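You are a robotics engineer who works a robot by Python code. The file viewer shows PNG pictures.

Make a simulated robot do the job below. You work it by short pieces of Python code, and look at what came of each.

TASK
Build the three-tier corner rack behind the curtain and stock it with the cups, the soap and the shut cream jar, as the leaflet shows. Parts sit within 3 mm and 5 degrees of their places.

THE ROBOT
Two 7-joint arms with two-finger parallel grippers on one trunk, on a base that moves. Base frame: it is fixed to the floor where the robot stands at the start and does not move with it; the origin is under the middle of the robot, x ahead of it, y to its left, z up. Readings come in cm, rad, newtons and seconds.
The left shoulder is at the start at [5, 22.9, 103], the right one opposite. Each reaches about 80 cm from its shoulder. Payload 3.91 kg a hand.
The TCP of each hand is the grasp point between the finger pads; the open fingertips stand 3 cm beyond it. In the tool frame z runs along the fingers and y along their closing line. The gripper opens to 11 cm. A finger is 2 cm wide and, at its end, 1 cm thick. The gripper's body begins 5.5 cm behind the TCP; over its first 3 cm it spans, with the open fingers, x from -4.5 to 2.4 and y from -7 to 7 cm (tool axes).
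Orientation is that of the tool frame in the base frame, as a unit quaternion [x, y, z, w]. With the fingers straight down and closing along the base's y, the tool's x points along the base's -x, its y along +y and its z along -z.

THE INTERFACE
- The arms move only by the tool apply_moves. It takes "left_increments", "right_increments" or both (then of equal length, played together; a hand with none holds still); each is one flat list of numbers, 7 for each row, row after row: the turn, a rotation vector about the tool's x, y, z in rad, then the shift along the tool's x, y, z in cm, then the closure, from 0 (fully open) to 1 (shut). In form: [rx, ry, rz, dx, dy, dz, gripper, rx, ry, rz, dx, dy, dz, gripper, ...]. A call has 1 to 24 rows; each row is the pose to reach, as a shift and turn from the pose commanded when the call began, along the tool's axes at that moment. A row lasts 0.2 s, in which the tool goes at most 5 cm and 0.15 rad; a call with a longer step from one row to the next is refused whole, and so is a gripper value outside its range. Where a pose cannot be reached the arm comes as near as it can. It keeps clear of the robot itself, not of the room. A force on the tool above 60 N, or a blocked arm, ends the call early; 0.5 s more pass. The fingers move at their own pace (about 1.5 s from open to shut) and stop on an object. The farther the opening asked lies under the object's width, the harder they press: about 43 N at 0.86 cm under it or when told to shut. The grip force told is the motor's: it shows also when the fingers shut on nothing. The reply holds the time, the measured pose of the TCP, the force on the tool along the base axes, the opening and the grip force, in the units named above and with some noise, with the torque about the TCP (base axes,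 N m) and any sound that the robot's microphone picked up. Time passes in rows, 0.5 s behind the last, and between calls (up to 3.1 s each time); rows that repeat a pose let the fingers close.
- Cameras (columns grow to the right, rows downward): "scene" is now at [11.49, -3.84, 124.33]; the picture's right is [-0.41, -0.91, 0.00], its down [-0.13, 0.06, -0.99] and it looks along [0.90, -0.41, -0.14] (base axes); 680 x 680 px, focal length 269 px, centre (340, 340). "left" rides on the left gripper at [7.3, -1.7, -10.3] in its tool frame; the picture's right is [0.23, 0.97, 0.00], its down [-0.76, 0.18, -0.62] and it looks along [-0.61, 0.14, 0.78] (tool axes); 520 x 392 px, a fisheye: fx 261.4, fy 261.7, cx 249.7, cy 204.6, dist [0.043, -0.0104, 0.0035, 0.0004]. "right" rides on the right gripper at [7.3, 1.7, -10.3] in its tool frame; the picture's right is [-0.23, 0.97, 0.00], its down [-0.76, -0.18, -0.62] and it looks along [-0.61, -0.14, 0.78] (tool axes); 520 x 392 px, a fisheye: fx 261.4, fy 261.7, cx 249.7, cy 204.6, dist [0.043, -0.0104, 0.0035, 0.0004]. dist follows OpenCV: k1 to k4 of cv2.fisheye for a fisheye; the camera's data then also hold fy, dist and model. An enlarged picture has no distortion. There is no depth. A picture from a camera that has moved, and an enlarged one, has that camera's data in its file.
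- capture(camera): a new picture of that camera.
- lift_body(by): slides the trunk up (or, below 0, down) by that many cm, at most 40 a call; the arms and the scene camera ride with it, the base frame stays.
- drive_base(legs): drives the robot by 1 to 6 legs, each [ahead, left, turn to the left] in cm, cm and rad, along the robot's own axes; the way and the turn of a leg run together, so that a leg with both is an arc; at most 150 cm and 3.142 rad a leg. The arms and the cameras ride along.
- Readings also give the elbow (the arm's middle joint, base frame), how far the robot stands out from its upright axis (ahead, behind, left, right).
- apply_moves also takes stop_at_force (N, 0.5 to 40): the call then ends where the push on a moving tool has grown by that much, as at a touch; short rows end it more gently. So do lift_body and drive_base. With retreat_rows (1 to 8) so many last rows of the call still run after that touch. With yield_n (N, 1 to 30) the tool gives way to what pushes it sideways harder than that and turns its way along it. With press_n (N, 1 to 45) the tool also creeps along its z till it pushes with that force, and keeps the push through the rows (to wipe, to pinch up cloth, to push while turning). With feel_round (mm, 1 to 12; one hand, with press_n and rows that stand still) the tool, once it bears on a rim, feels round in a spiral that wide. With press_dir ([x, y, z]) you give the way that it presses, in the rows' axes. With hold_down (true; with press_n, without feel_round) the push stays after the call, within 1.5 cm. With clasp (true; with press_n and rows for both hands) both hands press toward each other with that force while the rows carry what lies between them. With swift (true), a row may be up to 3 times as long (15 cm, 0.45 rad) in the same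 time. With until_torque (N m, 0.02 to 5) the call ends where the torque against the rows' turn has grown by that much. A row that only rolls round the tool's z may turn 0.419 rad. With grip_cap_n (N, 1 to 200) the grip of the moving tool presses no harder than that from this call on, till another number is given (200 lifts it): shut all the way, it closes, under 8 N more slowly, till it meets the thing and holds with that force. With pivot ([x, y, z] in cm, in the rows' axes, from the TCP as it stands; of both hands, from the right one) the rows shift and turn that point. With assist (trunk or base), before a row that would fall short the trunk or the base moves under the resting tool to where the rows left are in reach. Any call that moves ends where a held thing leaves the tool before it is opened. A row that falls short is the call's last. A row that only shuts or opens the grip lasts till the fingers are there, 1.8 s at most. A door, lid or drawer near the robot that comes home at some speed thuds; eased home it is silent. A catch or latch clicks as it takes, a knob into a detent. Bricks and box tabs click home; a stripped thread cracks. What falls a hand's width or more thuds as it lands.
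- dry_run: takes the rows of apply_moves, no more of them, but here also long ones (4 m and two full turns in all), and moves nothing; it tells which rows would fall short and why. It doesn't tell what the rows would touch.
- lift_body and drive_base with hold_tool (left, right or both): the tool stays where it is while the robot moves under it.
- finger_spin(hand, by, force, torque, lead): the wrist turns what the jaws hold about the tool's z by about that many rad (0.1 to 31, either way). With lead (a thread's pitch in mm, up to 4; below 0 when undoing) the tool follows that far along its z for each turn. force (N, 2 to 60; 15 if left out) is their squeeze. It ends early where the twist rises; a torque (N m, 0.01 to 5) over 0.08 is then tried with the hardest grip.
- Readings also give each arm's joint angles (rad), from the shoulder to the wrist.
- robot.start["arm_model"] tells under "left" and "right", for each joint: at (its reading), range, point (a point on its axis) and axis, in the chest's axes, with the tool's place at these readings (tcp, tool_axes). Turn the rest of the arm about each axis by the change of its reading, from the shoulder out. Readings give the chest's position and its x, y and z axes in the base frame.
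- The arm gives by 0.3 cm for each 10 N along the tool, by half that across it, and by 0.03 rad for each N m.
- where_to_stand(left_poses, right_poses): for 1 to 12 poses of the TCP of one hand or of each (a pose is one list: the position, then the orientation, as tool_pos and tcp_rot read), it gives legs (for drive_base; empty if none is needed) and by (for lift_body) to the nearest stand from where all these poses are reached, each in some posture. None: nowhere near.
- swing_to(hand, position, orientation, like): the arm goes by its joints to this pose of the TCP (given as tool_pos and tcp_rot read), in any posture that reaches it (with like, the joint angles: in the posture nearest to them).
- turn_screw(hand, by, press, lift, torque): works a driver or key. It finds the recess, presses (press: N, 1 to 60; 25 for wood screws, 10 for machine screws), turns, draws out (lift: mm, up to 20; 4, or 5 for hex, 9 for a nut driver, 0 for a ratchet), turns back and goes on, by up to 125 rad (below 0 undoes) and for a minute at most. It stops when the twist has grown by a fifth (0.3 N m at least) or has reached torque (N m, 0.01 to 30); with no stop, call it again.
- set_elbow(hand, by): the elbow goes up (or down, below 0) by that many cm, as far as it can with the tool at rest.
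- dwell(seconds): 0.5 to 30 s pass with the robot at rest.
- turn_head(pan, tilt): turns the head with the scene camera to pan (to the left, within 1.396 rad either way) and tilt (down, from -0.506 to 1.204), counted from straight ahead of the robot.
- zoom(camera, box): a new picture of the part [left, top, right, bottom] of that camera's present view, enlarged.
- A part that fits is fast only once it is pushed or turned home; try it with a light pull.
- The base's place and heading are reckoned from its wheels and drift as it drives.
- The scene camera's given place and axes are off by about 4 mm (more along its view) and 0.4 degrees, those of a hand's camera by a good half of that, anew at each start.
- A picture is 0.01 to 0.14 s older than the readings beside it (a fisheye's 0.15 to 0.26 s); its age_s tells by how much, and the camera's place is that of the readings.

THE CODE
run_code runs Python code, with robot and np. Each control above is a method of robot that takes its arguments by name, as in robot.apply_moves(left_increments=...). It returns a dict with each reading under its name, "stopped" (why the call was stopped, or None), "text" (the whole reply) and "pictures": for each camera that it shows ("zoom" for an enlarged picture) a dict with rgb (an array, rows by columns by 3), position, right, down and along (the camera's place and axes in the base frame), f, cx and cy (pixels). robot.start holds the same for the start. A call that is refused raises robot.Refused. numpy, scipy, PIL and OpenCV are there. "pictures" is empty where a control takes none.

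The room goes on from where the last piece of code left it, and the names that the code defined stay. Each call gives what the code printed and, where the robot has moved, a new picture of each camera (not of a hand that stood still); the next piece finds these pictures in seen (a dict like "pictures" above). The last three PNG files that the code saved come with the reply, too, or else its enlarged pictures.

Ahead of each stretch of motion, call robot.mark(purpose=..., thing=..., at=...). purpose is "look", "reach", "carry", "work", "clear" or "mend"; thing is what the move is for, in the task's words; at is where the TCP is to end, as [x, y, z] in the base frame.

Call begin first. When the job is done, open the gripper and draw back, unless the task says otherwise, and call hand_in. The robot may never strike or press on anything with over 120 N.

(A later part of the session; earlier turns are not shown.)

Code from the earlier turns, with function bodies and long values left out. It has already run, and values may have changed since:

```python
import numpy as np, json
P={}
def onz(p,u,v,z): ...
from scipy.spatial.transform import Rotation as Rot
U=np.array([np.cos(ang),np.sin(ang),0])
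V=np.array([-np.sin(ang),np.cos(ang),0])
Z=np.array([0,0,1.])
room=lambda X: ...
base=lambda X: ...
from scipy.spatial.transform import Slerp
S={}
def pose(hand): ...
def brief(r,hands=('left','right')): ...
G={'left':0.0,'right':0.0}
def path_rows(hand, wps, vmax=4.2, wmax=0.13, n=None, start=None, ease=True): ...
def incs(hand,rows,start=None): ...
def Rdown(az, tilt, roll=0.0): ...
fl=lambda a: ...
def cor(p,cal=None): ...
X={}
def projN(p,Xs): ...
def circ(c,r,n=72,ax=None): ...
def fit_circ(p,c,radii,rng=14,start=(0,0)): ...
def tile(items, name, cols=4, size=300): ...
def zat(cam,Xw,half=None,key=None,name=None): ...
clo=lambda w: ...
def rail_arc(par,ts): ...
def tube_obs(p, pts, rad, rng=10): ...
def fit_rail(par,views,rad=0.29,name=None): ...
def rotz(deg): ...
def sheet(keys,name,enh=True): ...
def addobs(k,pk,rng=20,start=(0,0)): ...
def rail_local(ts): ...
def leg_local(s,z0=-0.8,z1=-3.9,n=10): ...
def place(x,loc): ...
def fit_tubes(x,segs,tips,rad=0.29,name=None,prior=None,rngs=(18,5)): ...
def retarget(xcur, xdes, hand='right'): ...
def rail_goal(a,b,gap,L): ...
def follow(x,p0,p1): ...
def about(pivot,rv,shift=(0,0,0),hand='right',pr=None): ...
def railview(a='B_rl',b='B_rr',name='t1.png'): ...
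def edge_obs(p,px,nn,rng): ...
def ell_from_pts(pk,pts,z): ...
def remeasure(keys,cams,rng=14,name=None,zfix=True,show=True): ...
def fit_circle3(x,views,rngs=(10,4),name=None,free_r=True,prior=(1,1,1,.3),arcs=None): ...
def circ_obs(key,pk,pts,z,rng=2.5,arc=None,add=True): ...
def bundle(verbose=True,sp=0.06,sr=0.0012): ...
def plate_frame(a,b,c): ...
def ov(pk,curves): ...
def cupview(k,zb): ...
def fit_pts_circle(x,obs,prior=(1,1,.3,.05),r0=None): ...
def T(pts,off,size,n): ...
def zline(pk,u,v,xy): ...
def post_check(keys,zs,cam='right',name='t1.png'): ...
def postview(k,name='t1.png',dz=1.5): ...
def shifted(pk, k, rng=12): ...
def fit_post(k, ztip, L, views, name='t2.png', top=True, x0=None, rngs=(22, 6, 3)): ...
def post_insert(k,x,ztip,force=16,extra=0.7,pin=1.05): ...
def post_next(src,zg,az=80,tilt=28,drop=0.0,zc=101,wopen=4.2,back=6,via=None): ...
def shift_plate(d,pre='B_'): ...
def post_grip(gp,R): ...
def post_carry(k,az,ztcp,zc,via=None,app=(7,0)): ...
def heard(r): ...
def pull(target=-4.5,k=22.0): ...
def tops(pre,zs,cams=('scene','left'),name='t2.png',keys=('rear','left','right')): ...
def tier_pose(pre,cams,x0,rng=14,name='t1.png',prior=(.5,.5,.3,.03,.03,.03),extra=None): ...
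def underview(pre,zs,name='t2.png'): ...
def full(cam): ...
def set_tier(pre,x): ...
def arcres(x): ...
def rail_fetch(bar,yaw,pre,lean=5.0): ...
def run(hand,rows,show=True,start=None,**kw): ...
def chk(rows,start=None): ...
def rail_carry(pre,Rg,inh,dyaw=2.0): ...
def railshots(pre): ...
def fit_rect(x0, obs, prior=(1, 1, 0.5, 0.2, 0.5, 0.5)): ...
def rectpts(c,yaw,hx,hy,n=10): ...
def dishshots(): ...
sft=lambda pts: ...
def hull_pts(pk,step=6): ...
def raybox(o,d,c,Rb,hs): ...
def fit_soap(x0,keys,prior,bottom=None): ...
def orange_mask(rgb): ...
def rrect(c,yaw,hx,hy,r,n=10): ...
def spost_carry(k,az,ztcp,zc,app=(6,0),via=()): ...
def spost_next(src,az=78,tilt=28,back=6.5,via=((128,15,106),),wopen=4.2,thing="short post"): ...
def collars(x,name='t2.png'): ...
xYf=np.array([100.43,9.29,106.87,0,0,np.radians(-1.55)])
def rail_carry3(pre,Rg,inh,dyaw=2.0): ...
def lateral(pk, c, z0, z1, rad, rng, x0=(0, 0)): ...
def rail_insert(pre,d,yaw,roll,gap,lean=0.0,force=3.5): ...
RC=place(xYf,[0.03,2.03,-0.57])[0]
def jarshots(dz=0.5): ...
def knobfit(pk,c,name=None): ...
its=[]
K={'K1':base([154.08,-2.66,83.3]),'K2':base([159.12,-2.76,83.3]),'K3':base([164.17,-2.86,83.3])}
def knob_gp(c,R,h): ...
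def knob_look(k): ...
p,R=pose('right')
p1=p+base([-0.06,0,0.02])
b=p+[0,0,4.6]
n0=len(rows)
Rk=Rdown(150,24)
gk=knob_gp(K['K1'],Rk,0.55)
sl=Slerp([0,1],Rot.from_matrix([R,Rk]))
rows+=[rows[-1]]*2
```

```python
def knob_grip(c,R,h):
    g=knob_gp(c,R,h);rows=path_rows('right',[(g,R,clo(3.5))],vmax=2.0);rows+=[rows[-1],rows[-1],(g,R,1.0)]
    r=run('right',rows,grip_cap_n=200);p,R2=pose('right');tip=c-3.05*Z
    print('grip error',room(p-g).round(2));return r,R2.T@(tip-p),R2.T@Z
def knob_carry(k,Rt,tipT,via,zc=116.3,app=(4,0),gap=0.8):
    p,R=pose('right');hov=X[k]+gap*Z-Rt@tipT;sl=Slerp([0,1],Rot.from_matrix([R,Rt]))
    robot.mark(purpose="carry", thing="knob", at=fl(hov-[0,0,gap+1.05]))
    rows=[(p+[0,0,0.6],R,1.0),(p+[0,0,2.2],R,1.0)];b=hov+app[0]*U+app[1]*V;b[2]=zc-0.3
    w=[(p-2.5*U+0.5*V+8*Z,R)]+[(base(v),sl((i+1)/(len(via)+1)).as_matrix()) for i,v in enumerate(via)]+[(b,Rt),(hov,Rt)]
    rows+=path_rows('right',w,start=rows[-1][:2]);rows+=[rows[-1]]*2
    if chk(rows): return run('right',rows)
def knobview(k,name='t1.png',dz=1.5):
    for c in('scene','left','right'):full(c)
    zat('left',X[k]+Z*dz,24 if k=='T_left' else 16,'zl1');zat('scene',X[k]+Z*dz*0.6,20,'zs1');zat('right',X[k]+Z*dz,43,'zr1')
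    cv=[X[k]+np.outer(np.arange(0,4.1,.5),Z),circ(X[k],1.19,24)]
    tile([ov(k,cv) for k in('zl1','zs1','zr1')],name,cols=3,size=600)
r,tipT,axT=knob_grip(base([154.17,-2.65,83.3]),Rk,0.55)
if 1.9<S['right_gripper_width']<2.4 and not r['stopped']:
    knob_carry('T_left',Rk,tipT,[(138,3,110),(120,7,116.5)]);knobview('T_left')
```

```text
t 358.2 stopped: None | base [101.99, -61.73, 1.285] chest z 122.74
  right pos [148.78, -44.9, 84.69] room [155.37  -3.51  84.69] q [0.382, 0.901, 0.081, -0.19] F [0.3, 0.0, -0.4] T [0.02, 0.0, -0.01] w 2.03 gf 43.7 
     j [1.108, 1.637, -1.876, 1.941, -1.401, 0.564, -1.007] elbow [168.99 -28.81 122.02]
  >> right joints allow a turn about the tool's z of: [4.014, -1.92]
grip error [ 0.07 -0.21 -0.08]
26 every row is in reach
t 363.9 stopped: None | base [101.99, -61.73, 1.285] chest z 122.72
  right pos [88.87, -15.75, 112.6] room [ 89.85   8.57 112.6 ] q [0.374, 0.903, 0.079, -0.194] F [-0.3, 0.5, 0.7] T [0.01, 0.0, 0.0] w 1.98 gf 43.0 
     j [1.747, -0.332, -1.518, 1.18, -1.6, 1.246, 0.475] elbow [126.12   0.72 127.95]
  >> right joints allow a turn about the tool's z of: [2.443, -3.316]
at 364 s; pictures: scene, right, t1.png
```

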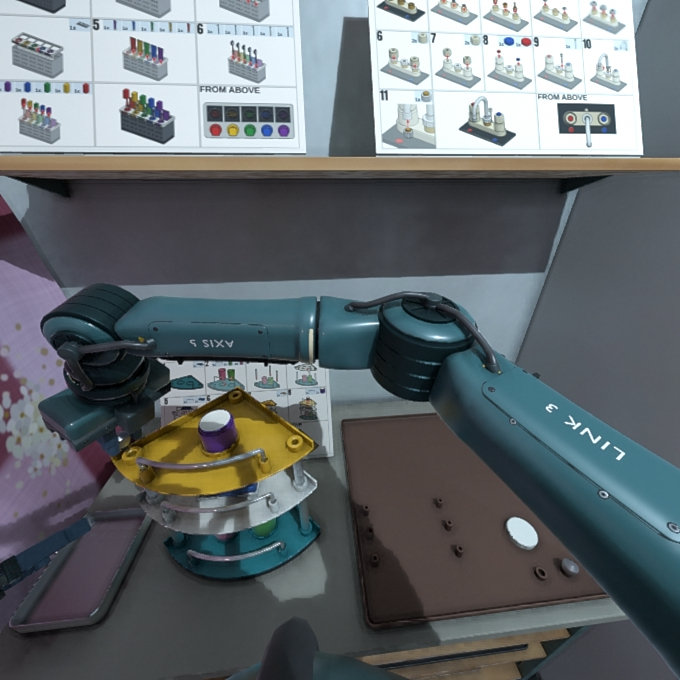

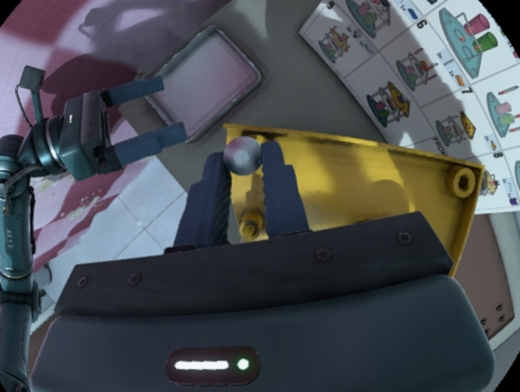

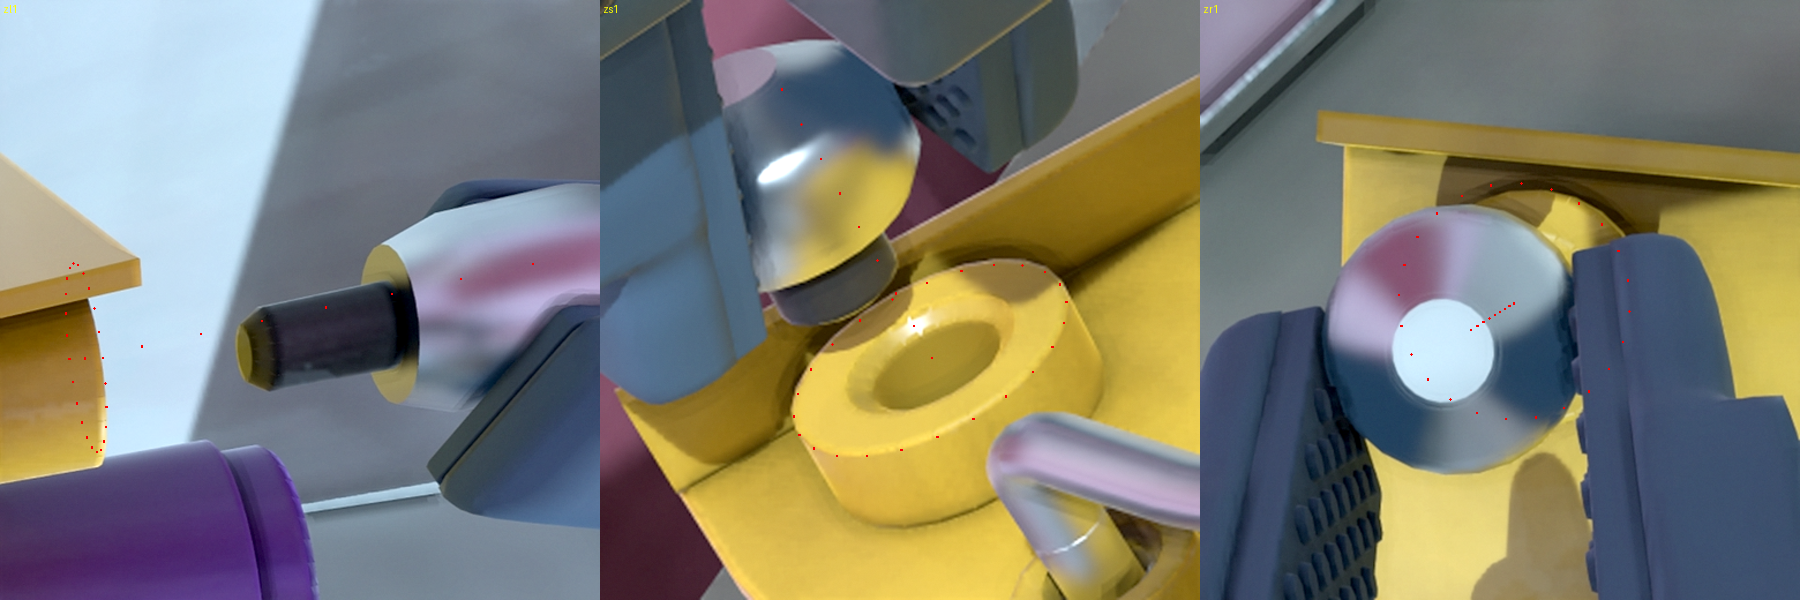

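```python
def knob_meas(k,tipT,name='t2.png',left=True,scene=True,g0=(0,0)):
    p,R=pose('right');tip=p+R@tipT+base([g0[0],g0[1],0]);out={};it=[]
    # right camera: flat top
    z=P['zr1'];px,o,s,cv=fit_circ(z,tip+3.05*Z,[0.4],rng=60);top=onz(cor(z),*px,tip[2]+3.05);it.append((z,px,170,[cv[0][::3]],'top'));print('top (right cam) - socket',room(top-X[k]).round(2))
    out['top']=room(top-X[k])[:2]
    if left:
        zat('left',X[k]+0.3*Z,44 if k=='T_left' else 26 if k=='T_rear' else 22,'zl2')
        w,b,k_,m,o=lateral('zl2',X[k],-2.6,-1.9,1.19,16);h=tip[2]-X[k][2]
        w,b2,k2,m2,o2=lateral('zl2',X[k],h+0.35,h+0.85,0.5,30,x0=room(tip-X[k])[:2])
        print('left cam',w.round(2),'collar',round(m,2),'pin',o2[:,1].round(2));out['left']=(w,m2-m)
        c=tip.copy();ww=base([w[0],w[1],0]);c+=ww*(m2-(tip-X[k])@ww)
        px,o,s,cv=fit_circ(P['zl2'],c+1.05*Z,[0.79,(0.33,-1.05)],rng=14);pc=cor(P['zl2']);dz=(o@(projN(pc,c+Z)[0]-projN(pc,c)[0]))/np.sum((projN(pc,c+Z)[0]-projN(pc,c)[0])**2)
        px_,o_,s_,cv_=fit_circ(P['zl2'],X[k]-2.78*Z+m*ww,[1.19],rng=10);dz0=(o_@(projN(pc,c+Z)[0]-projN(pc,c)[0]))/np.sum((projN(pc,c+Z)[0]-projN(pc,c)[0])**2)
        print('gap',round(h+dz-dz0,2),'model',round(h,2));out['gap']=h+dz-dz0
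        it.append((P['zl2'],np.array([260,260]),260,[a[::3] for a in cv+cv_],'left'))
    if scene:
        o,s=shifted('zs1',k,rng=14);h=tip[2]-X[k][2];print('scene shift',o,round(s,2))
        it.append(ov('zs1s',[circ(X[k],1.19,24),circ(tip+0.2*Z,0.5,20),circ(tip+1.05*Z,0.79,24),circ(tip+3.05*Z,0.4,16),circ(tip+2.35*Z,1.1,24)]))
    tile(it,name,cols=3,size=560);print('model tip - socket',room(tip-X[k]).round(2));return out
km=knob_meas('T_left',tipT,g0=(-0.3,-0.2))
```

```text
top (right cam) - socket [-0.01 -0.23  4.35]
left cam [-0.47  0.88] collar -0.18 pin [-0.35 -0.35 -0.35 -0.35 -0.34 -0.34 -0.34 -0.35 -0.35 -0.35 -0.35 -0.35]
gap 1.41 model 1.3
scene shift [-1.  -6.4] 0.69
model tip - socket [-0.08 -0.41  1.3 ]
at 364 s; pictures: t2.png
```

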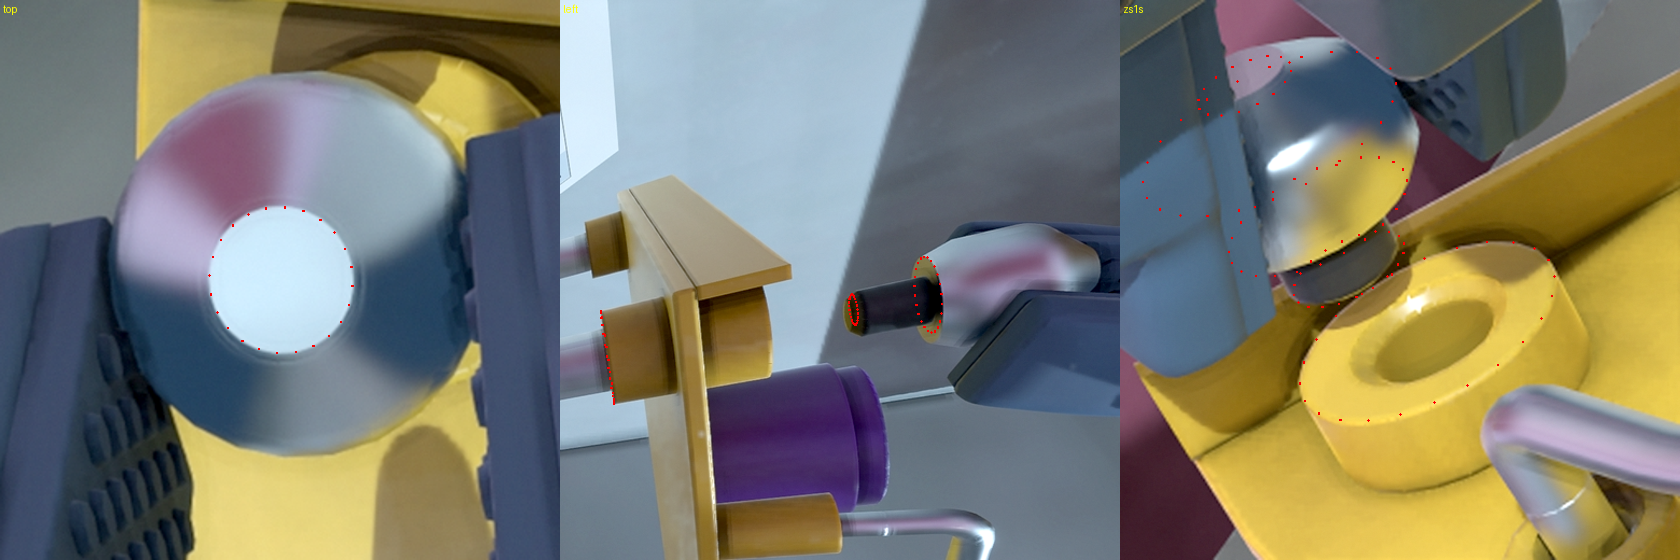

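```python
def knob_insert(d,gap,force=17,extra=0.85):
    p,R=pose('right');p1=p+base([d[0],d[1],0.3-gap])
    rows=[((p+p1)/2+[0,0,0.1],R,1.0),(p1,R,1.0),(p1,R,1.0)]+[(p1-[0,0,t],R,1.0) for t in np.r_[0.2,0.4,np.arange(0.7,0.3+1.05+extra+0.01,0.3)]]
    robot.mark(purpose="work", thing="knob", at=fl(p1-[0,0,1.35]));print('seat at',round(p1[2]-1.35,2),room(p1)[:2])
    r=run('right',rows,stop_at_force=force);print(heard(r));return r
r=knob_insert((0.2,0.35),1.35);knobview('T_left',dz=0.8)
```

```text
seat at 110.2 [90.05  8.92]
t 367.0 stopped: stopped in row 11 (right hand): the force on the tool changed by as much as was asked; the commanded pose now lies on the row's line, as far along as the tool got | base [101.99, -61.73, 1.285] chest z 122.65
  right pos [88.99, -15.49, 110.07] room [ 89.89   8.85 110.07] q [0.374, 0.903, 0.08, -0.197] F [-0.3, -2.5, 2.6] T [0.01, 0.02, 0.01] w 1.98 gf 42.6 
     j [1.705, -0.321, -1.559, 1.196, -1.632, 1.203, 0.48] elbow [126.65   1.13 126.4 ]
  >> right joints allow a turn about the tool's z of: [2.443, -3.491]
  >> heard: snap
  >> stopped in row 11 (right hand): the force on the tool changed by as much as was asked; the commanded pose now lies on the row's line, as far along as the tool got
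['heard: snap']
at 367 s; pictures: scene, right, t1.png
```

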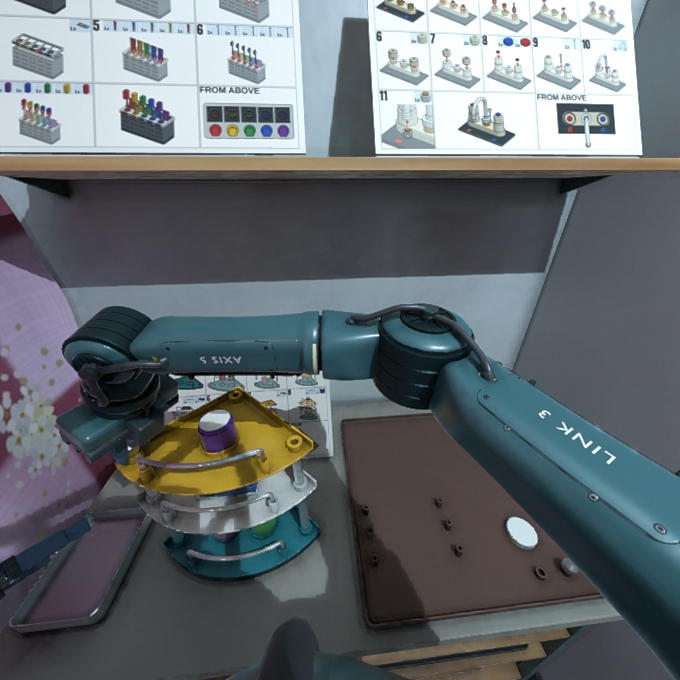

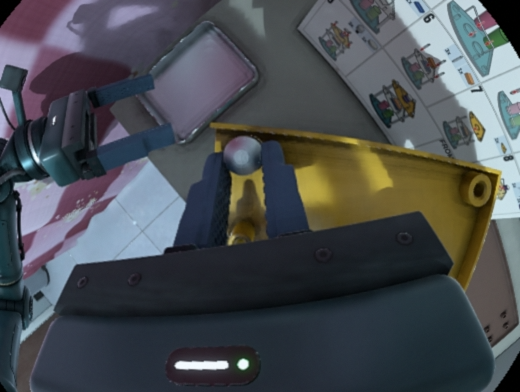

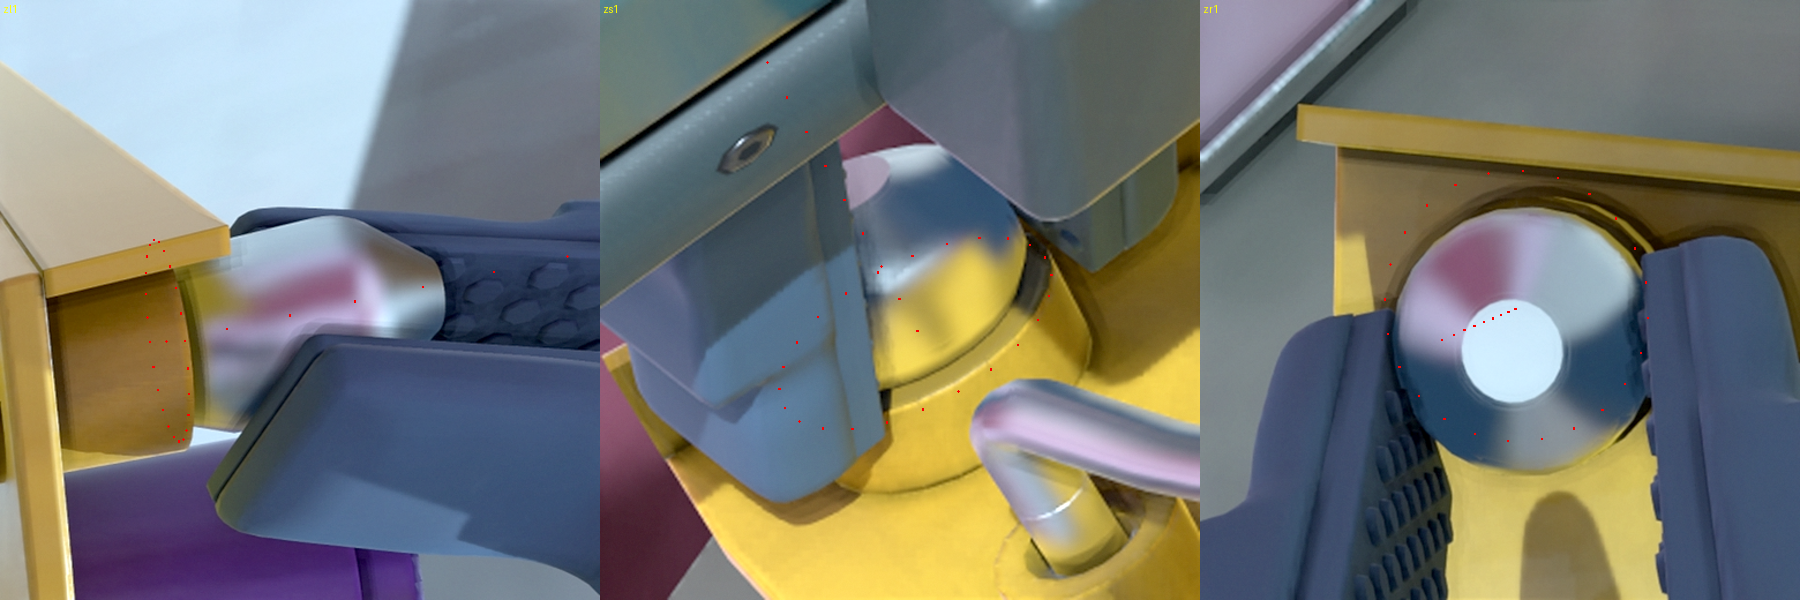

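```python
def knob_next(Rn,gn,via,thing="knob",wopen=3.4,wnext=3.8,dist=4.5,prev="knob"):
    p,R=pose('right');F=np.array(S['right_force'])
    robot.mark(purpose="clear", thing=prev, at=fl(p+[0,0,4.5]))
    p1=p+np.array([F[0]/45,F[1]/45,F[2]/24])*0.9
    rows=[(p1,R,1.0),(p1,R,clo(wopen))];G['right']=clo(wopen)
    b=p1-2.0*R[:,2]+[0,0,2.3]
    rows+=path_rows('right',[(b,R,clo(wopen))],vmax=2.4,ease=False,start=(p1,R));n0=len(rows)
    sl=Slerp([0,1],Rot.from_matrix([R,Rn]))
    w=[(b+4*U+[0,0,1.3],R,clo(wopen))]+[(base(v),sl((i+1)/(len(via)+1)).as_matrix(),clo((wopen+wnext)/2)) for i,v in enumerate(via)]+[(gn-(dist+6.5)*Rn[:,2]-6*U+1.5*Z,Rn,clo(wnext)),(gn-dist*Rn[:,2],Rn,clo(wnext))]
    rows+=path_rows('right',w,start=rows[-1][:2]);rows+=[rows[-1]]*2
    if chk(rows):
        r=run('right',rows[:n0+1],show=False)
        if r['stopped']: brief(r);return
        robot.mark(purpose="reach", thing=thing, at=fl(gn));return run('right',rows[n0+1:],start=rows[n0][:2])
Rk=Rdown(140,11);gk=knob_gp(K['K2'],Rk,0.75)
r=knob_next(Rk,gk,[(116,7,115.5),(132,3,108)])
q=knob_look('K2')
xY8=tier_pose('T_',{'scene':['right','rear','rr']},xYf,name='c.png',prior=(.5,.5,.05,.01,.01,.03))
full('left');zat('left',X['T_left'],40,'zl1');zat('scene',X['T_left']+Z,20,'zs1');sheet(['zl1','zs1'],'b.png')
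```

```text
27 every row is in reach
t 373.3 stopped: None | base [101.99, -61.73, 1.285] chest z 122.64
  right pos [153.41, -46.72, 89.88] room [160.32  -4.02  89.88] q [0.465, 0.881, 0.043, -0.083] F [-0.5, 0.1, 0.3] T [0.0, 0.0, 0.02] w 3.77 gf 0.0 
     j [1.297, 1.758, -1.824, 2.018, -1.635, 0.93, -0.654] elbow [168.9  -32.37 123.13]
  >> right joints allow a turn about the tool's z of: [3.665, -2.269]
K2 [159.12  -2.76  83.3 ] -> [159.15  -2.8   83.3 ] 0.5
tier [100.37   9.34 106.87] [ 0.08 -0.02 -1.67] cost 0.1 [array([ 88.32,   9.69, 106.87]), array([112.41,   8.99, 106.87]), array([100.72,  21.38, 106.89])]
at 373 s; pictures: scene, right, a.png, c.png, b.png
```

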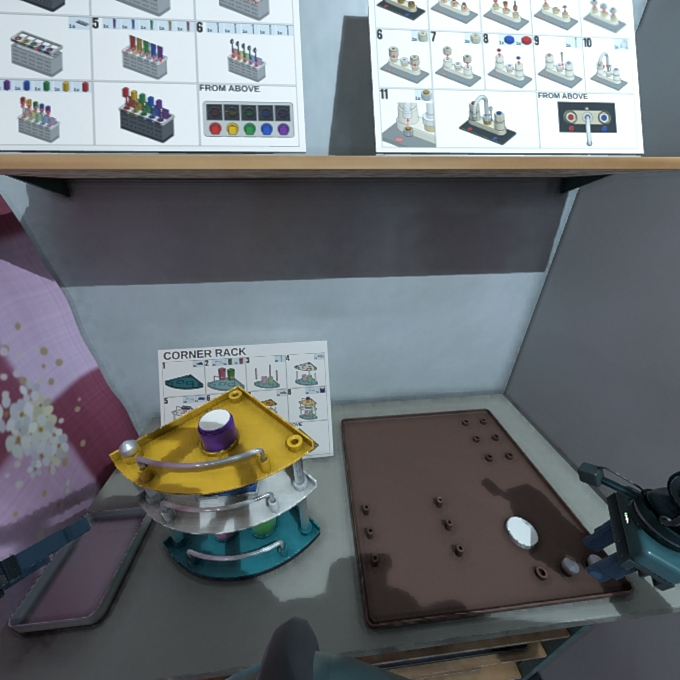

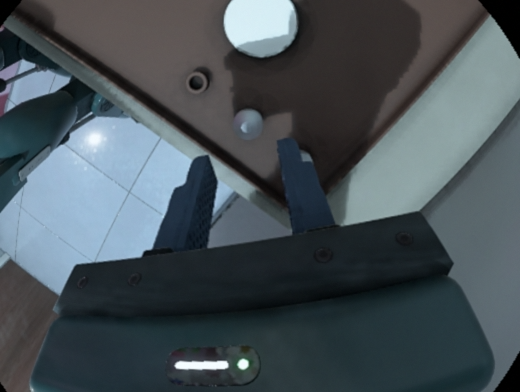

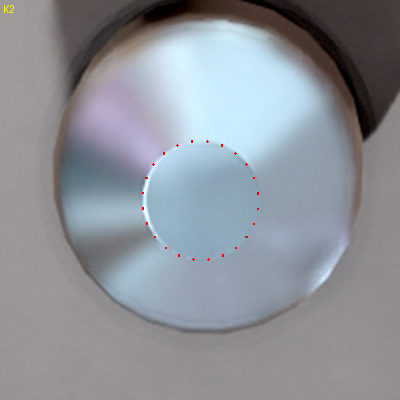

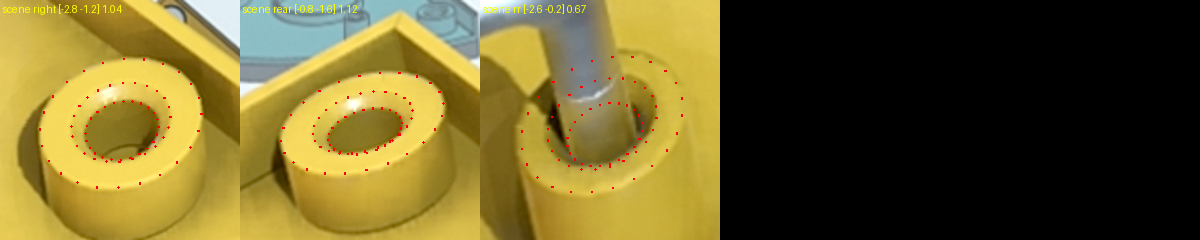

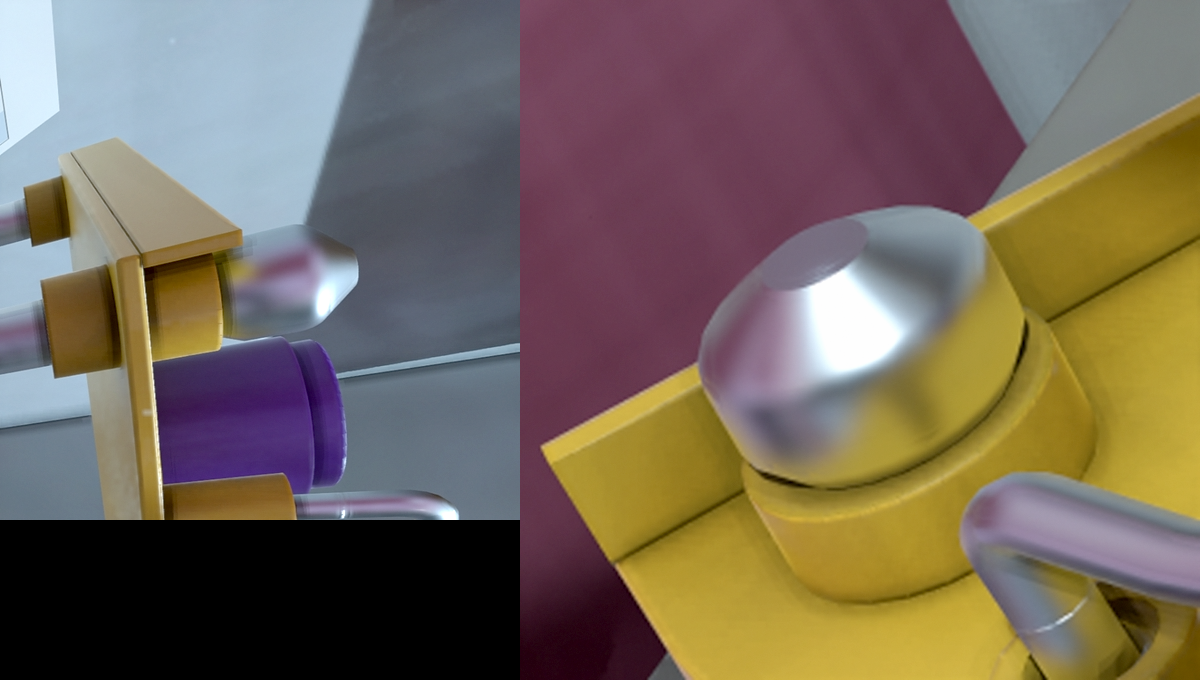

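```python
r,tipT,axT=knob_grip(base([159.14,-2.72,83.3]),Rk,0.78)
tipT[1]=0.0
if 1.85<S['right_gripper_width']<2.4 and not r['stopped']:
    knob_carry('T_rear',Rk,tipT,[(140,6,108),(120,15,115.5)],zc=115.5,app=(4,-1),gap=0.65);knobview('T_rear')
    km=knob_meas('T_rear',tipT)
```

```text
t 375.0 stopped: None | base [101.99, -61.73, 1.285] chest z 122.63
  right pos [153.05, -45.67, 85.35] room [159.69  -3.11  85.35] q [0.464, 0.881, 0.046, -0.084] F [-0.1, 1.3, -0.1] T [0.03, 0.02, 0.02] w 1.92 gf 42.7 
     j [1.223, 1.639, -1.894, 1.934, -1.689, 0.778, -0.602] elbow [169.03 -28.74 121.92]
  >> right joints allow a turn about the tool's z of: [3.491, -2.269]
grip error [0.08 0.   0.13]
24 every row is in reach
t 380.0 stopped: None | base [101.99, -61.73, 1.285] chest z 122.72
  right pos [103.2, -6.83, 112.56] room [101.27  21.   112.56] q [0.464, 0.881, 0.044, -0.086] F [-1.3, -1.1, -0.1] T [0.03, -0.02, -0.01] w 1.88 gf 42.9 
     j [1.737, -0.262, -1.536, 0.77, -1.478, 1.491, 0.152] elbow [128.38   1.33 127.78]
  >> right joints allow a turn about the tool's z of: [2.793, -3.142]
top (right cam) - socket [-0.11  0.16  3.64]
left cam [-0.57  0.82] collar -0.18 pin [0.12 0.12 0.11 0.11 0.12 0.12 0.11 0.11 0.11 0.11 0.13 0.13]
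gap 0.75 model 0.59
scene shift [ 0.4 -3.8] 0.69
model tip - socket [-0.01  0.09  0.59]
at 380 s; pictures: scene, right, t1.png, t2.png
```

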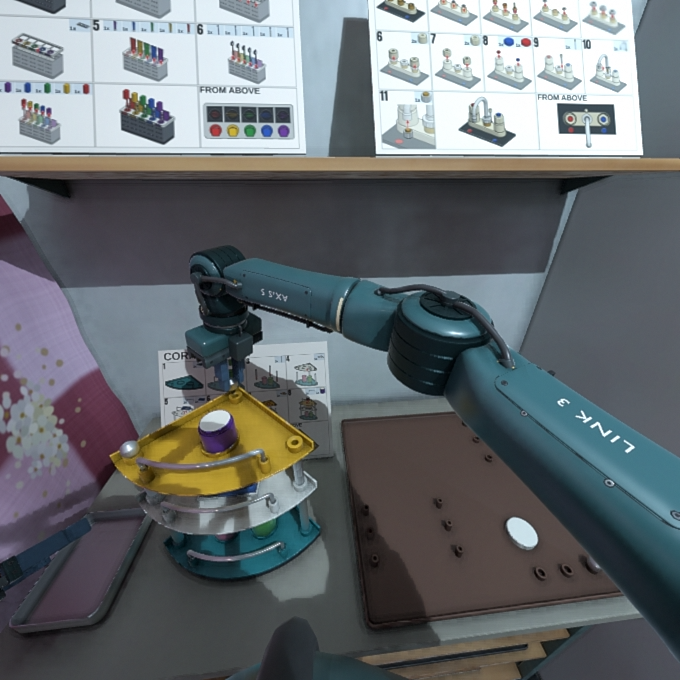

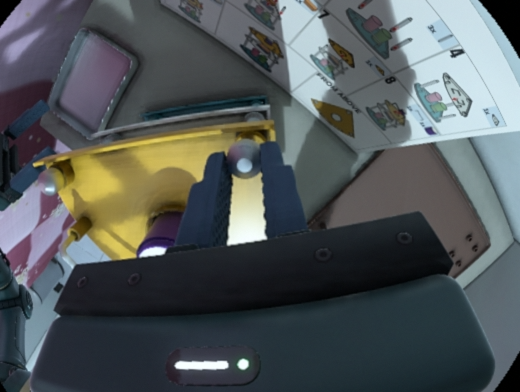

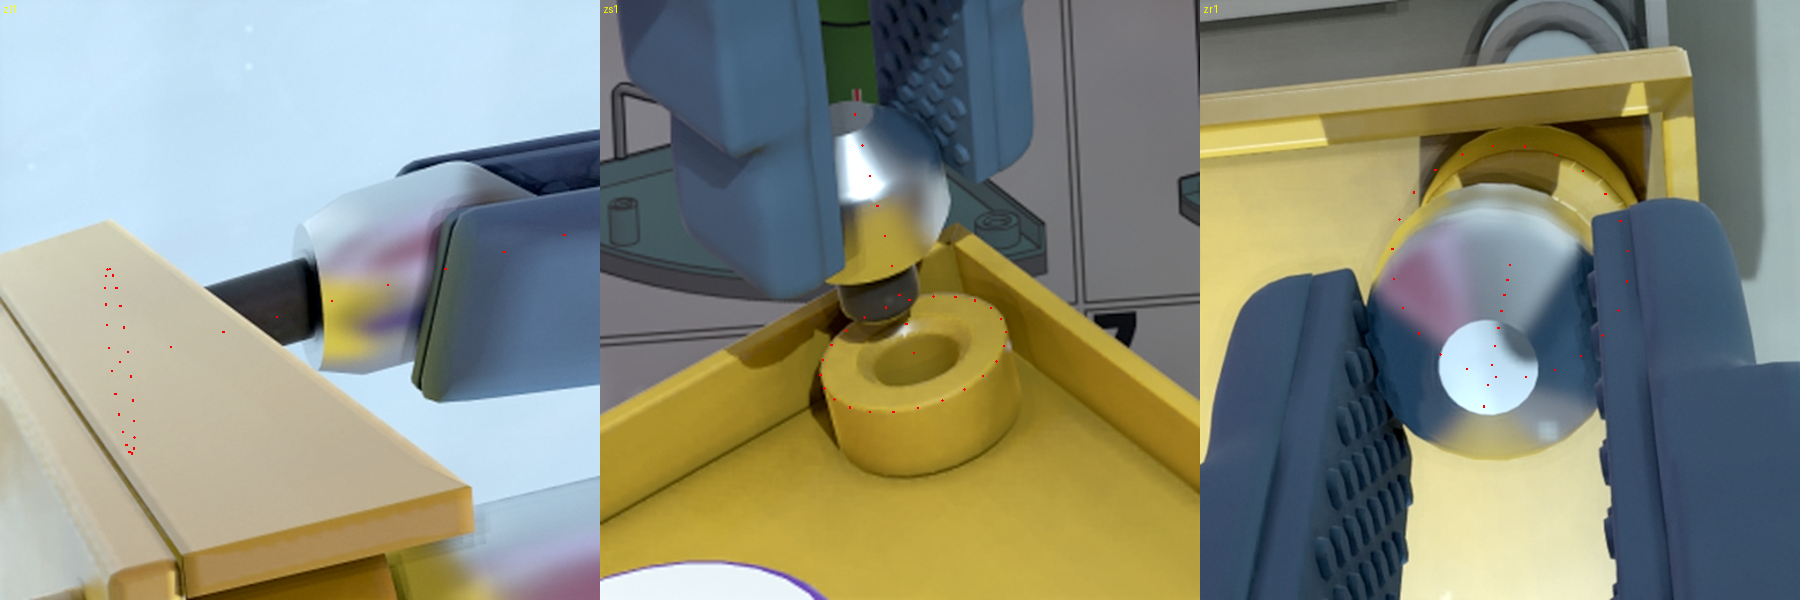

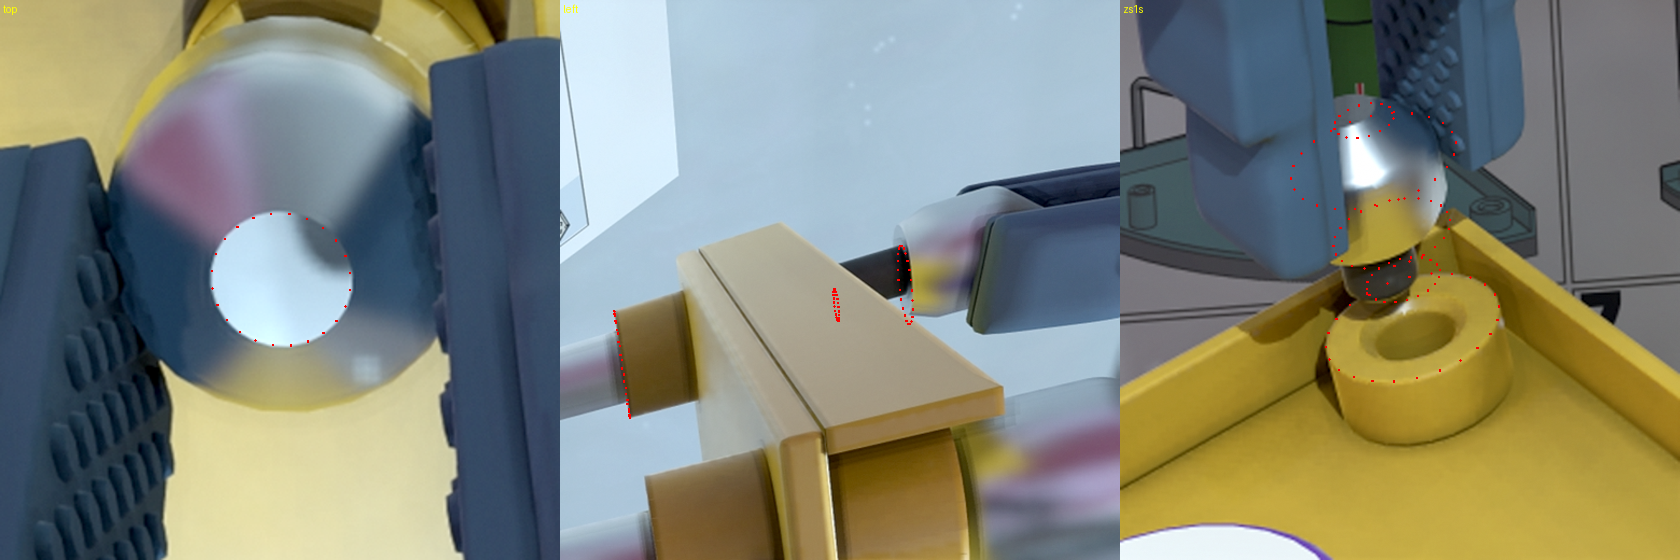

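```python
r=knob_insert((0.35,-0.12),0.7,force=16,extra=0.8);knobview('T_rear',dz=0.8)
```

```text
seat at 110.81 [101.62  20.88]
t 382.2 stopped: None | base [101.98, -61.73, 1.285] chest z 122.74
  right pos [103.35, -7.0, 110.69] room [101.46  20.87 110.69] q [0.462, 0.881, 0.046, -0.087] F [-1.0, 0.3, 9.2] T [0.1, -0.01, 0.0] w 1.88 gf 43.0 
     j [1.707, -0.23, -1.555, 0.831, -1.496, 1.456, 0.18] elbow [129.41   1.83 127.07]
  >> right joints allow a turn about the tool's z of: [2.793, -3.142]
  >> heard: snap
['heard: snap']
at 382 s; pictures: scene, right, t1.png
```

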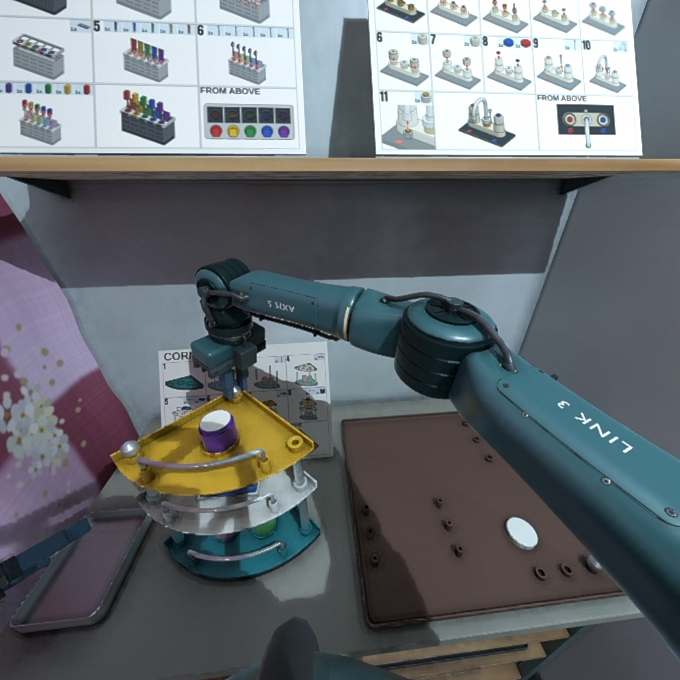

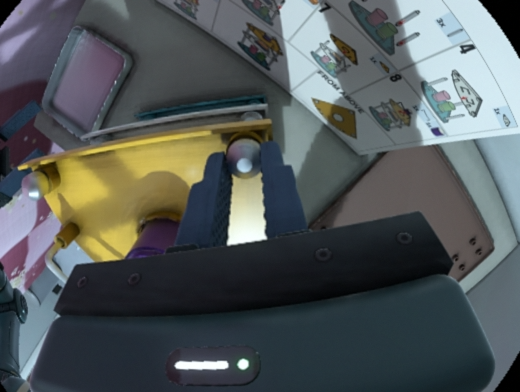

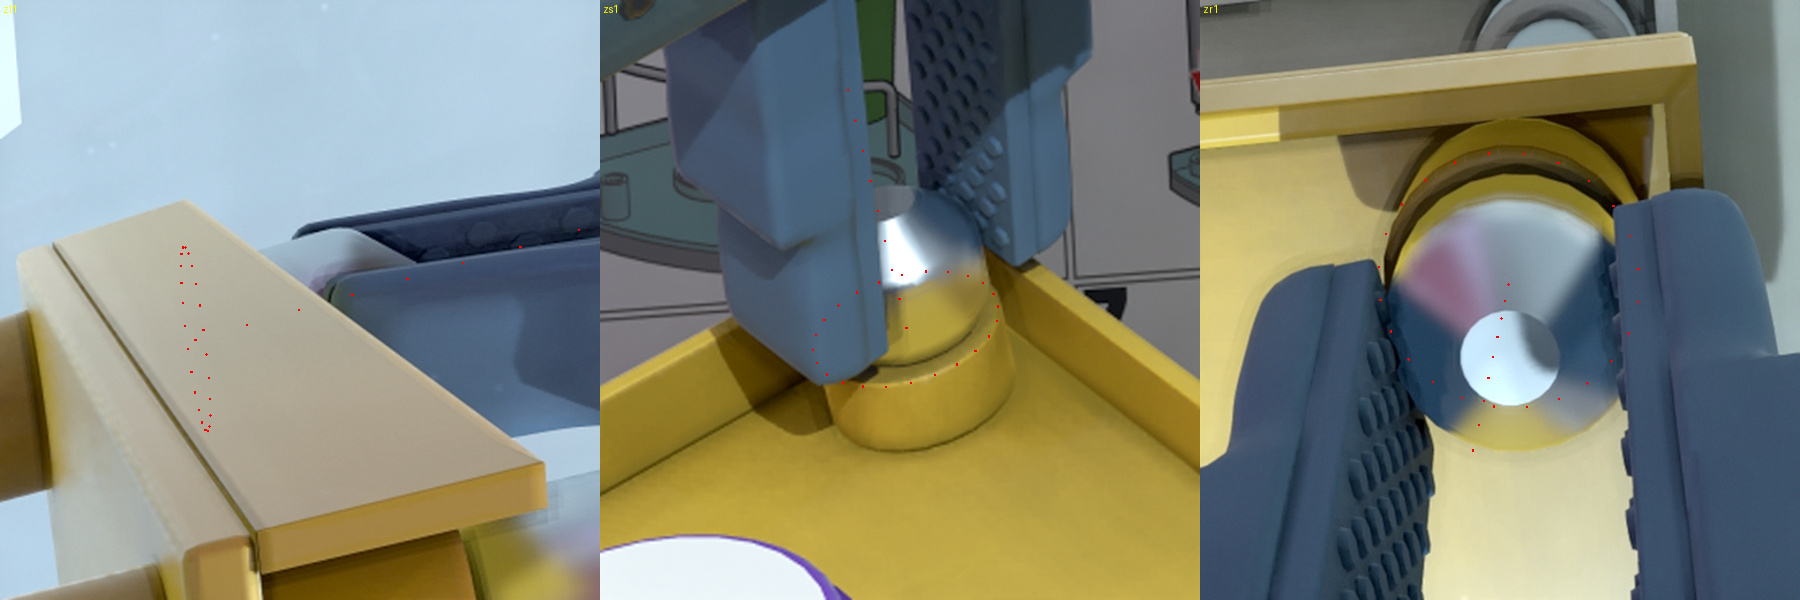

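```python
Rk=Rdown(135,0);gk=knob_gp(K['K3'],Rk,0.65)
r=knob_next(Rk,gk,[(120,15,115.0),(138,7,107)])
q=knob_look('K3')
```

```text
26 every row is in reach
t 388.1 stopped: None | base [101.99, -61.73, 1.285] chest z 122.33
  right pos [157.42, -47.08, 89.59] room [164.28  -3.3   89.59] q [0.505, 0.863, -0.003, 0.002] F [-0.3, 0.2, 0.0] T [-0.02, -0.01, 0.0] w 3.69 gf 0.0 
     j [1.335, 1.674, -1.822, 1.906, -1.719, 1.112, -0.536] elbow [168.83 -29.56 122.29]
  >> right joints allow a turn about the tool's z of: [3.491, -2.443]
K3 [164.17  -2.86  83.3 ] -> [164.1   -2.72  83.3 ] 1.29
at 388 s; pictures: scene, right, a.png
```

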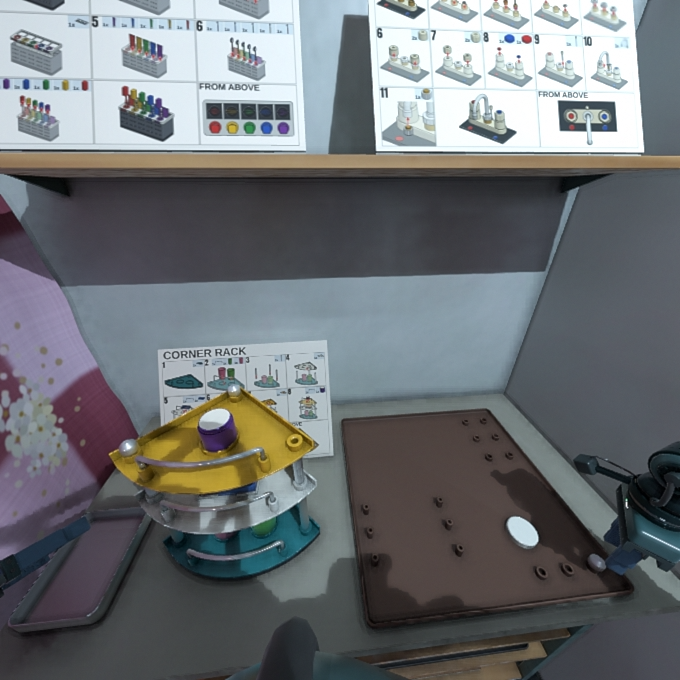

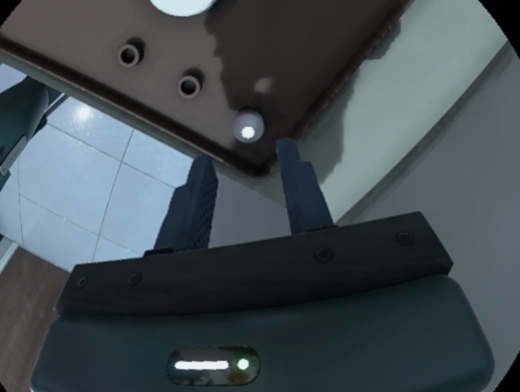

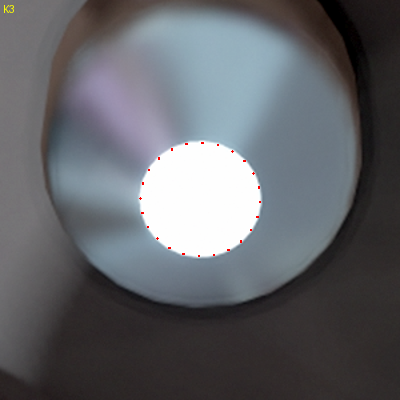

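```python
r,tipT,axT=knob_grip(base([164.13,-2.78,83.3]),Rk,0.6)
tipT[1]=0.0
if 1.8<S['right_gripper_width']<2.4 and not r['stopped']:
    knob_carry('T_right',Rk,tipT,[(146,2,105),(129,6.5,113.8)],zc=114.6,app=(4.5,-0.3),gap=0.7);knobview('T_right')
    km=knob_meas('T_right',tipT)
```

```text
t 389.8 stopped: None | base [101.99, -61.73, 1.285] chest z 122.33
  right pos [157.45, -46.3, 85.06] room [164.1   -2.54  85.06] q [0.505, 0.863, 0.002, 0.001] F [0.1, -0.1, 0.1] T [-0.01, 0.01, 0.0] w 2.01 gf 42.8 
     j [1.257, 1.58, -1.88, 1.822, -1.749, 0.965, -0.501] elbow [168.76 -26.7  121.4 ]
  >> right joints allow a turn about the tool's z of: [3.491, -2.443]
grip error [-0.03  0.24 -0.04]
21 every row is in reach
t 394.2 stopped: None | base [101.99, -61.73, 1.285] chest z 122.23
  right pos [110.7, -21.37, 112.47] room [112.38   8.99 112.47] q [0.501, 0.865, -0.003, 0.0] F [-0.1, -0.3, -0.3] T [0.0, -0.01, -0.03] w 2.01 gf 42.6 
     j [1.744, 0.169, -1.484, 1.59, -1.391, 1.681, 0.632] elbow [141.56   2.45 127.73]
  >> right joints allow a turn about the tool's z of: [2.443, -3.665]
top (right cam) - socket [0.32 0.01 3.84]
left cam [-0.23  0.97] collar -0.21 pin [-0.24 -0.24 -0.23 -0.23 -0.23 -0.24 -0.24 -0.24 -0.23 -0.23 -0.23 -0.23]
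gap 0.91 model 0.79
scene shift [-3.  -3.2] 0.59
model tip - socket [ 0.04 -0.14  0.79]
at 394 s; pictures: scene, right, t1.png, t2.png
```

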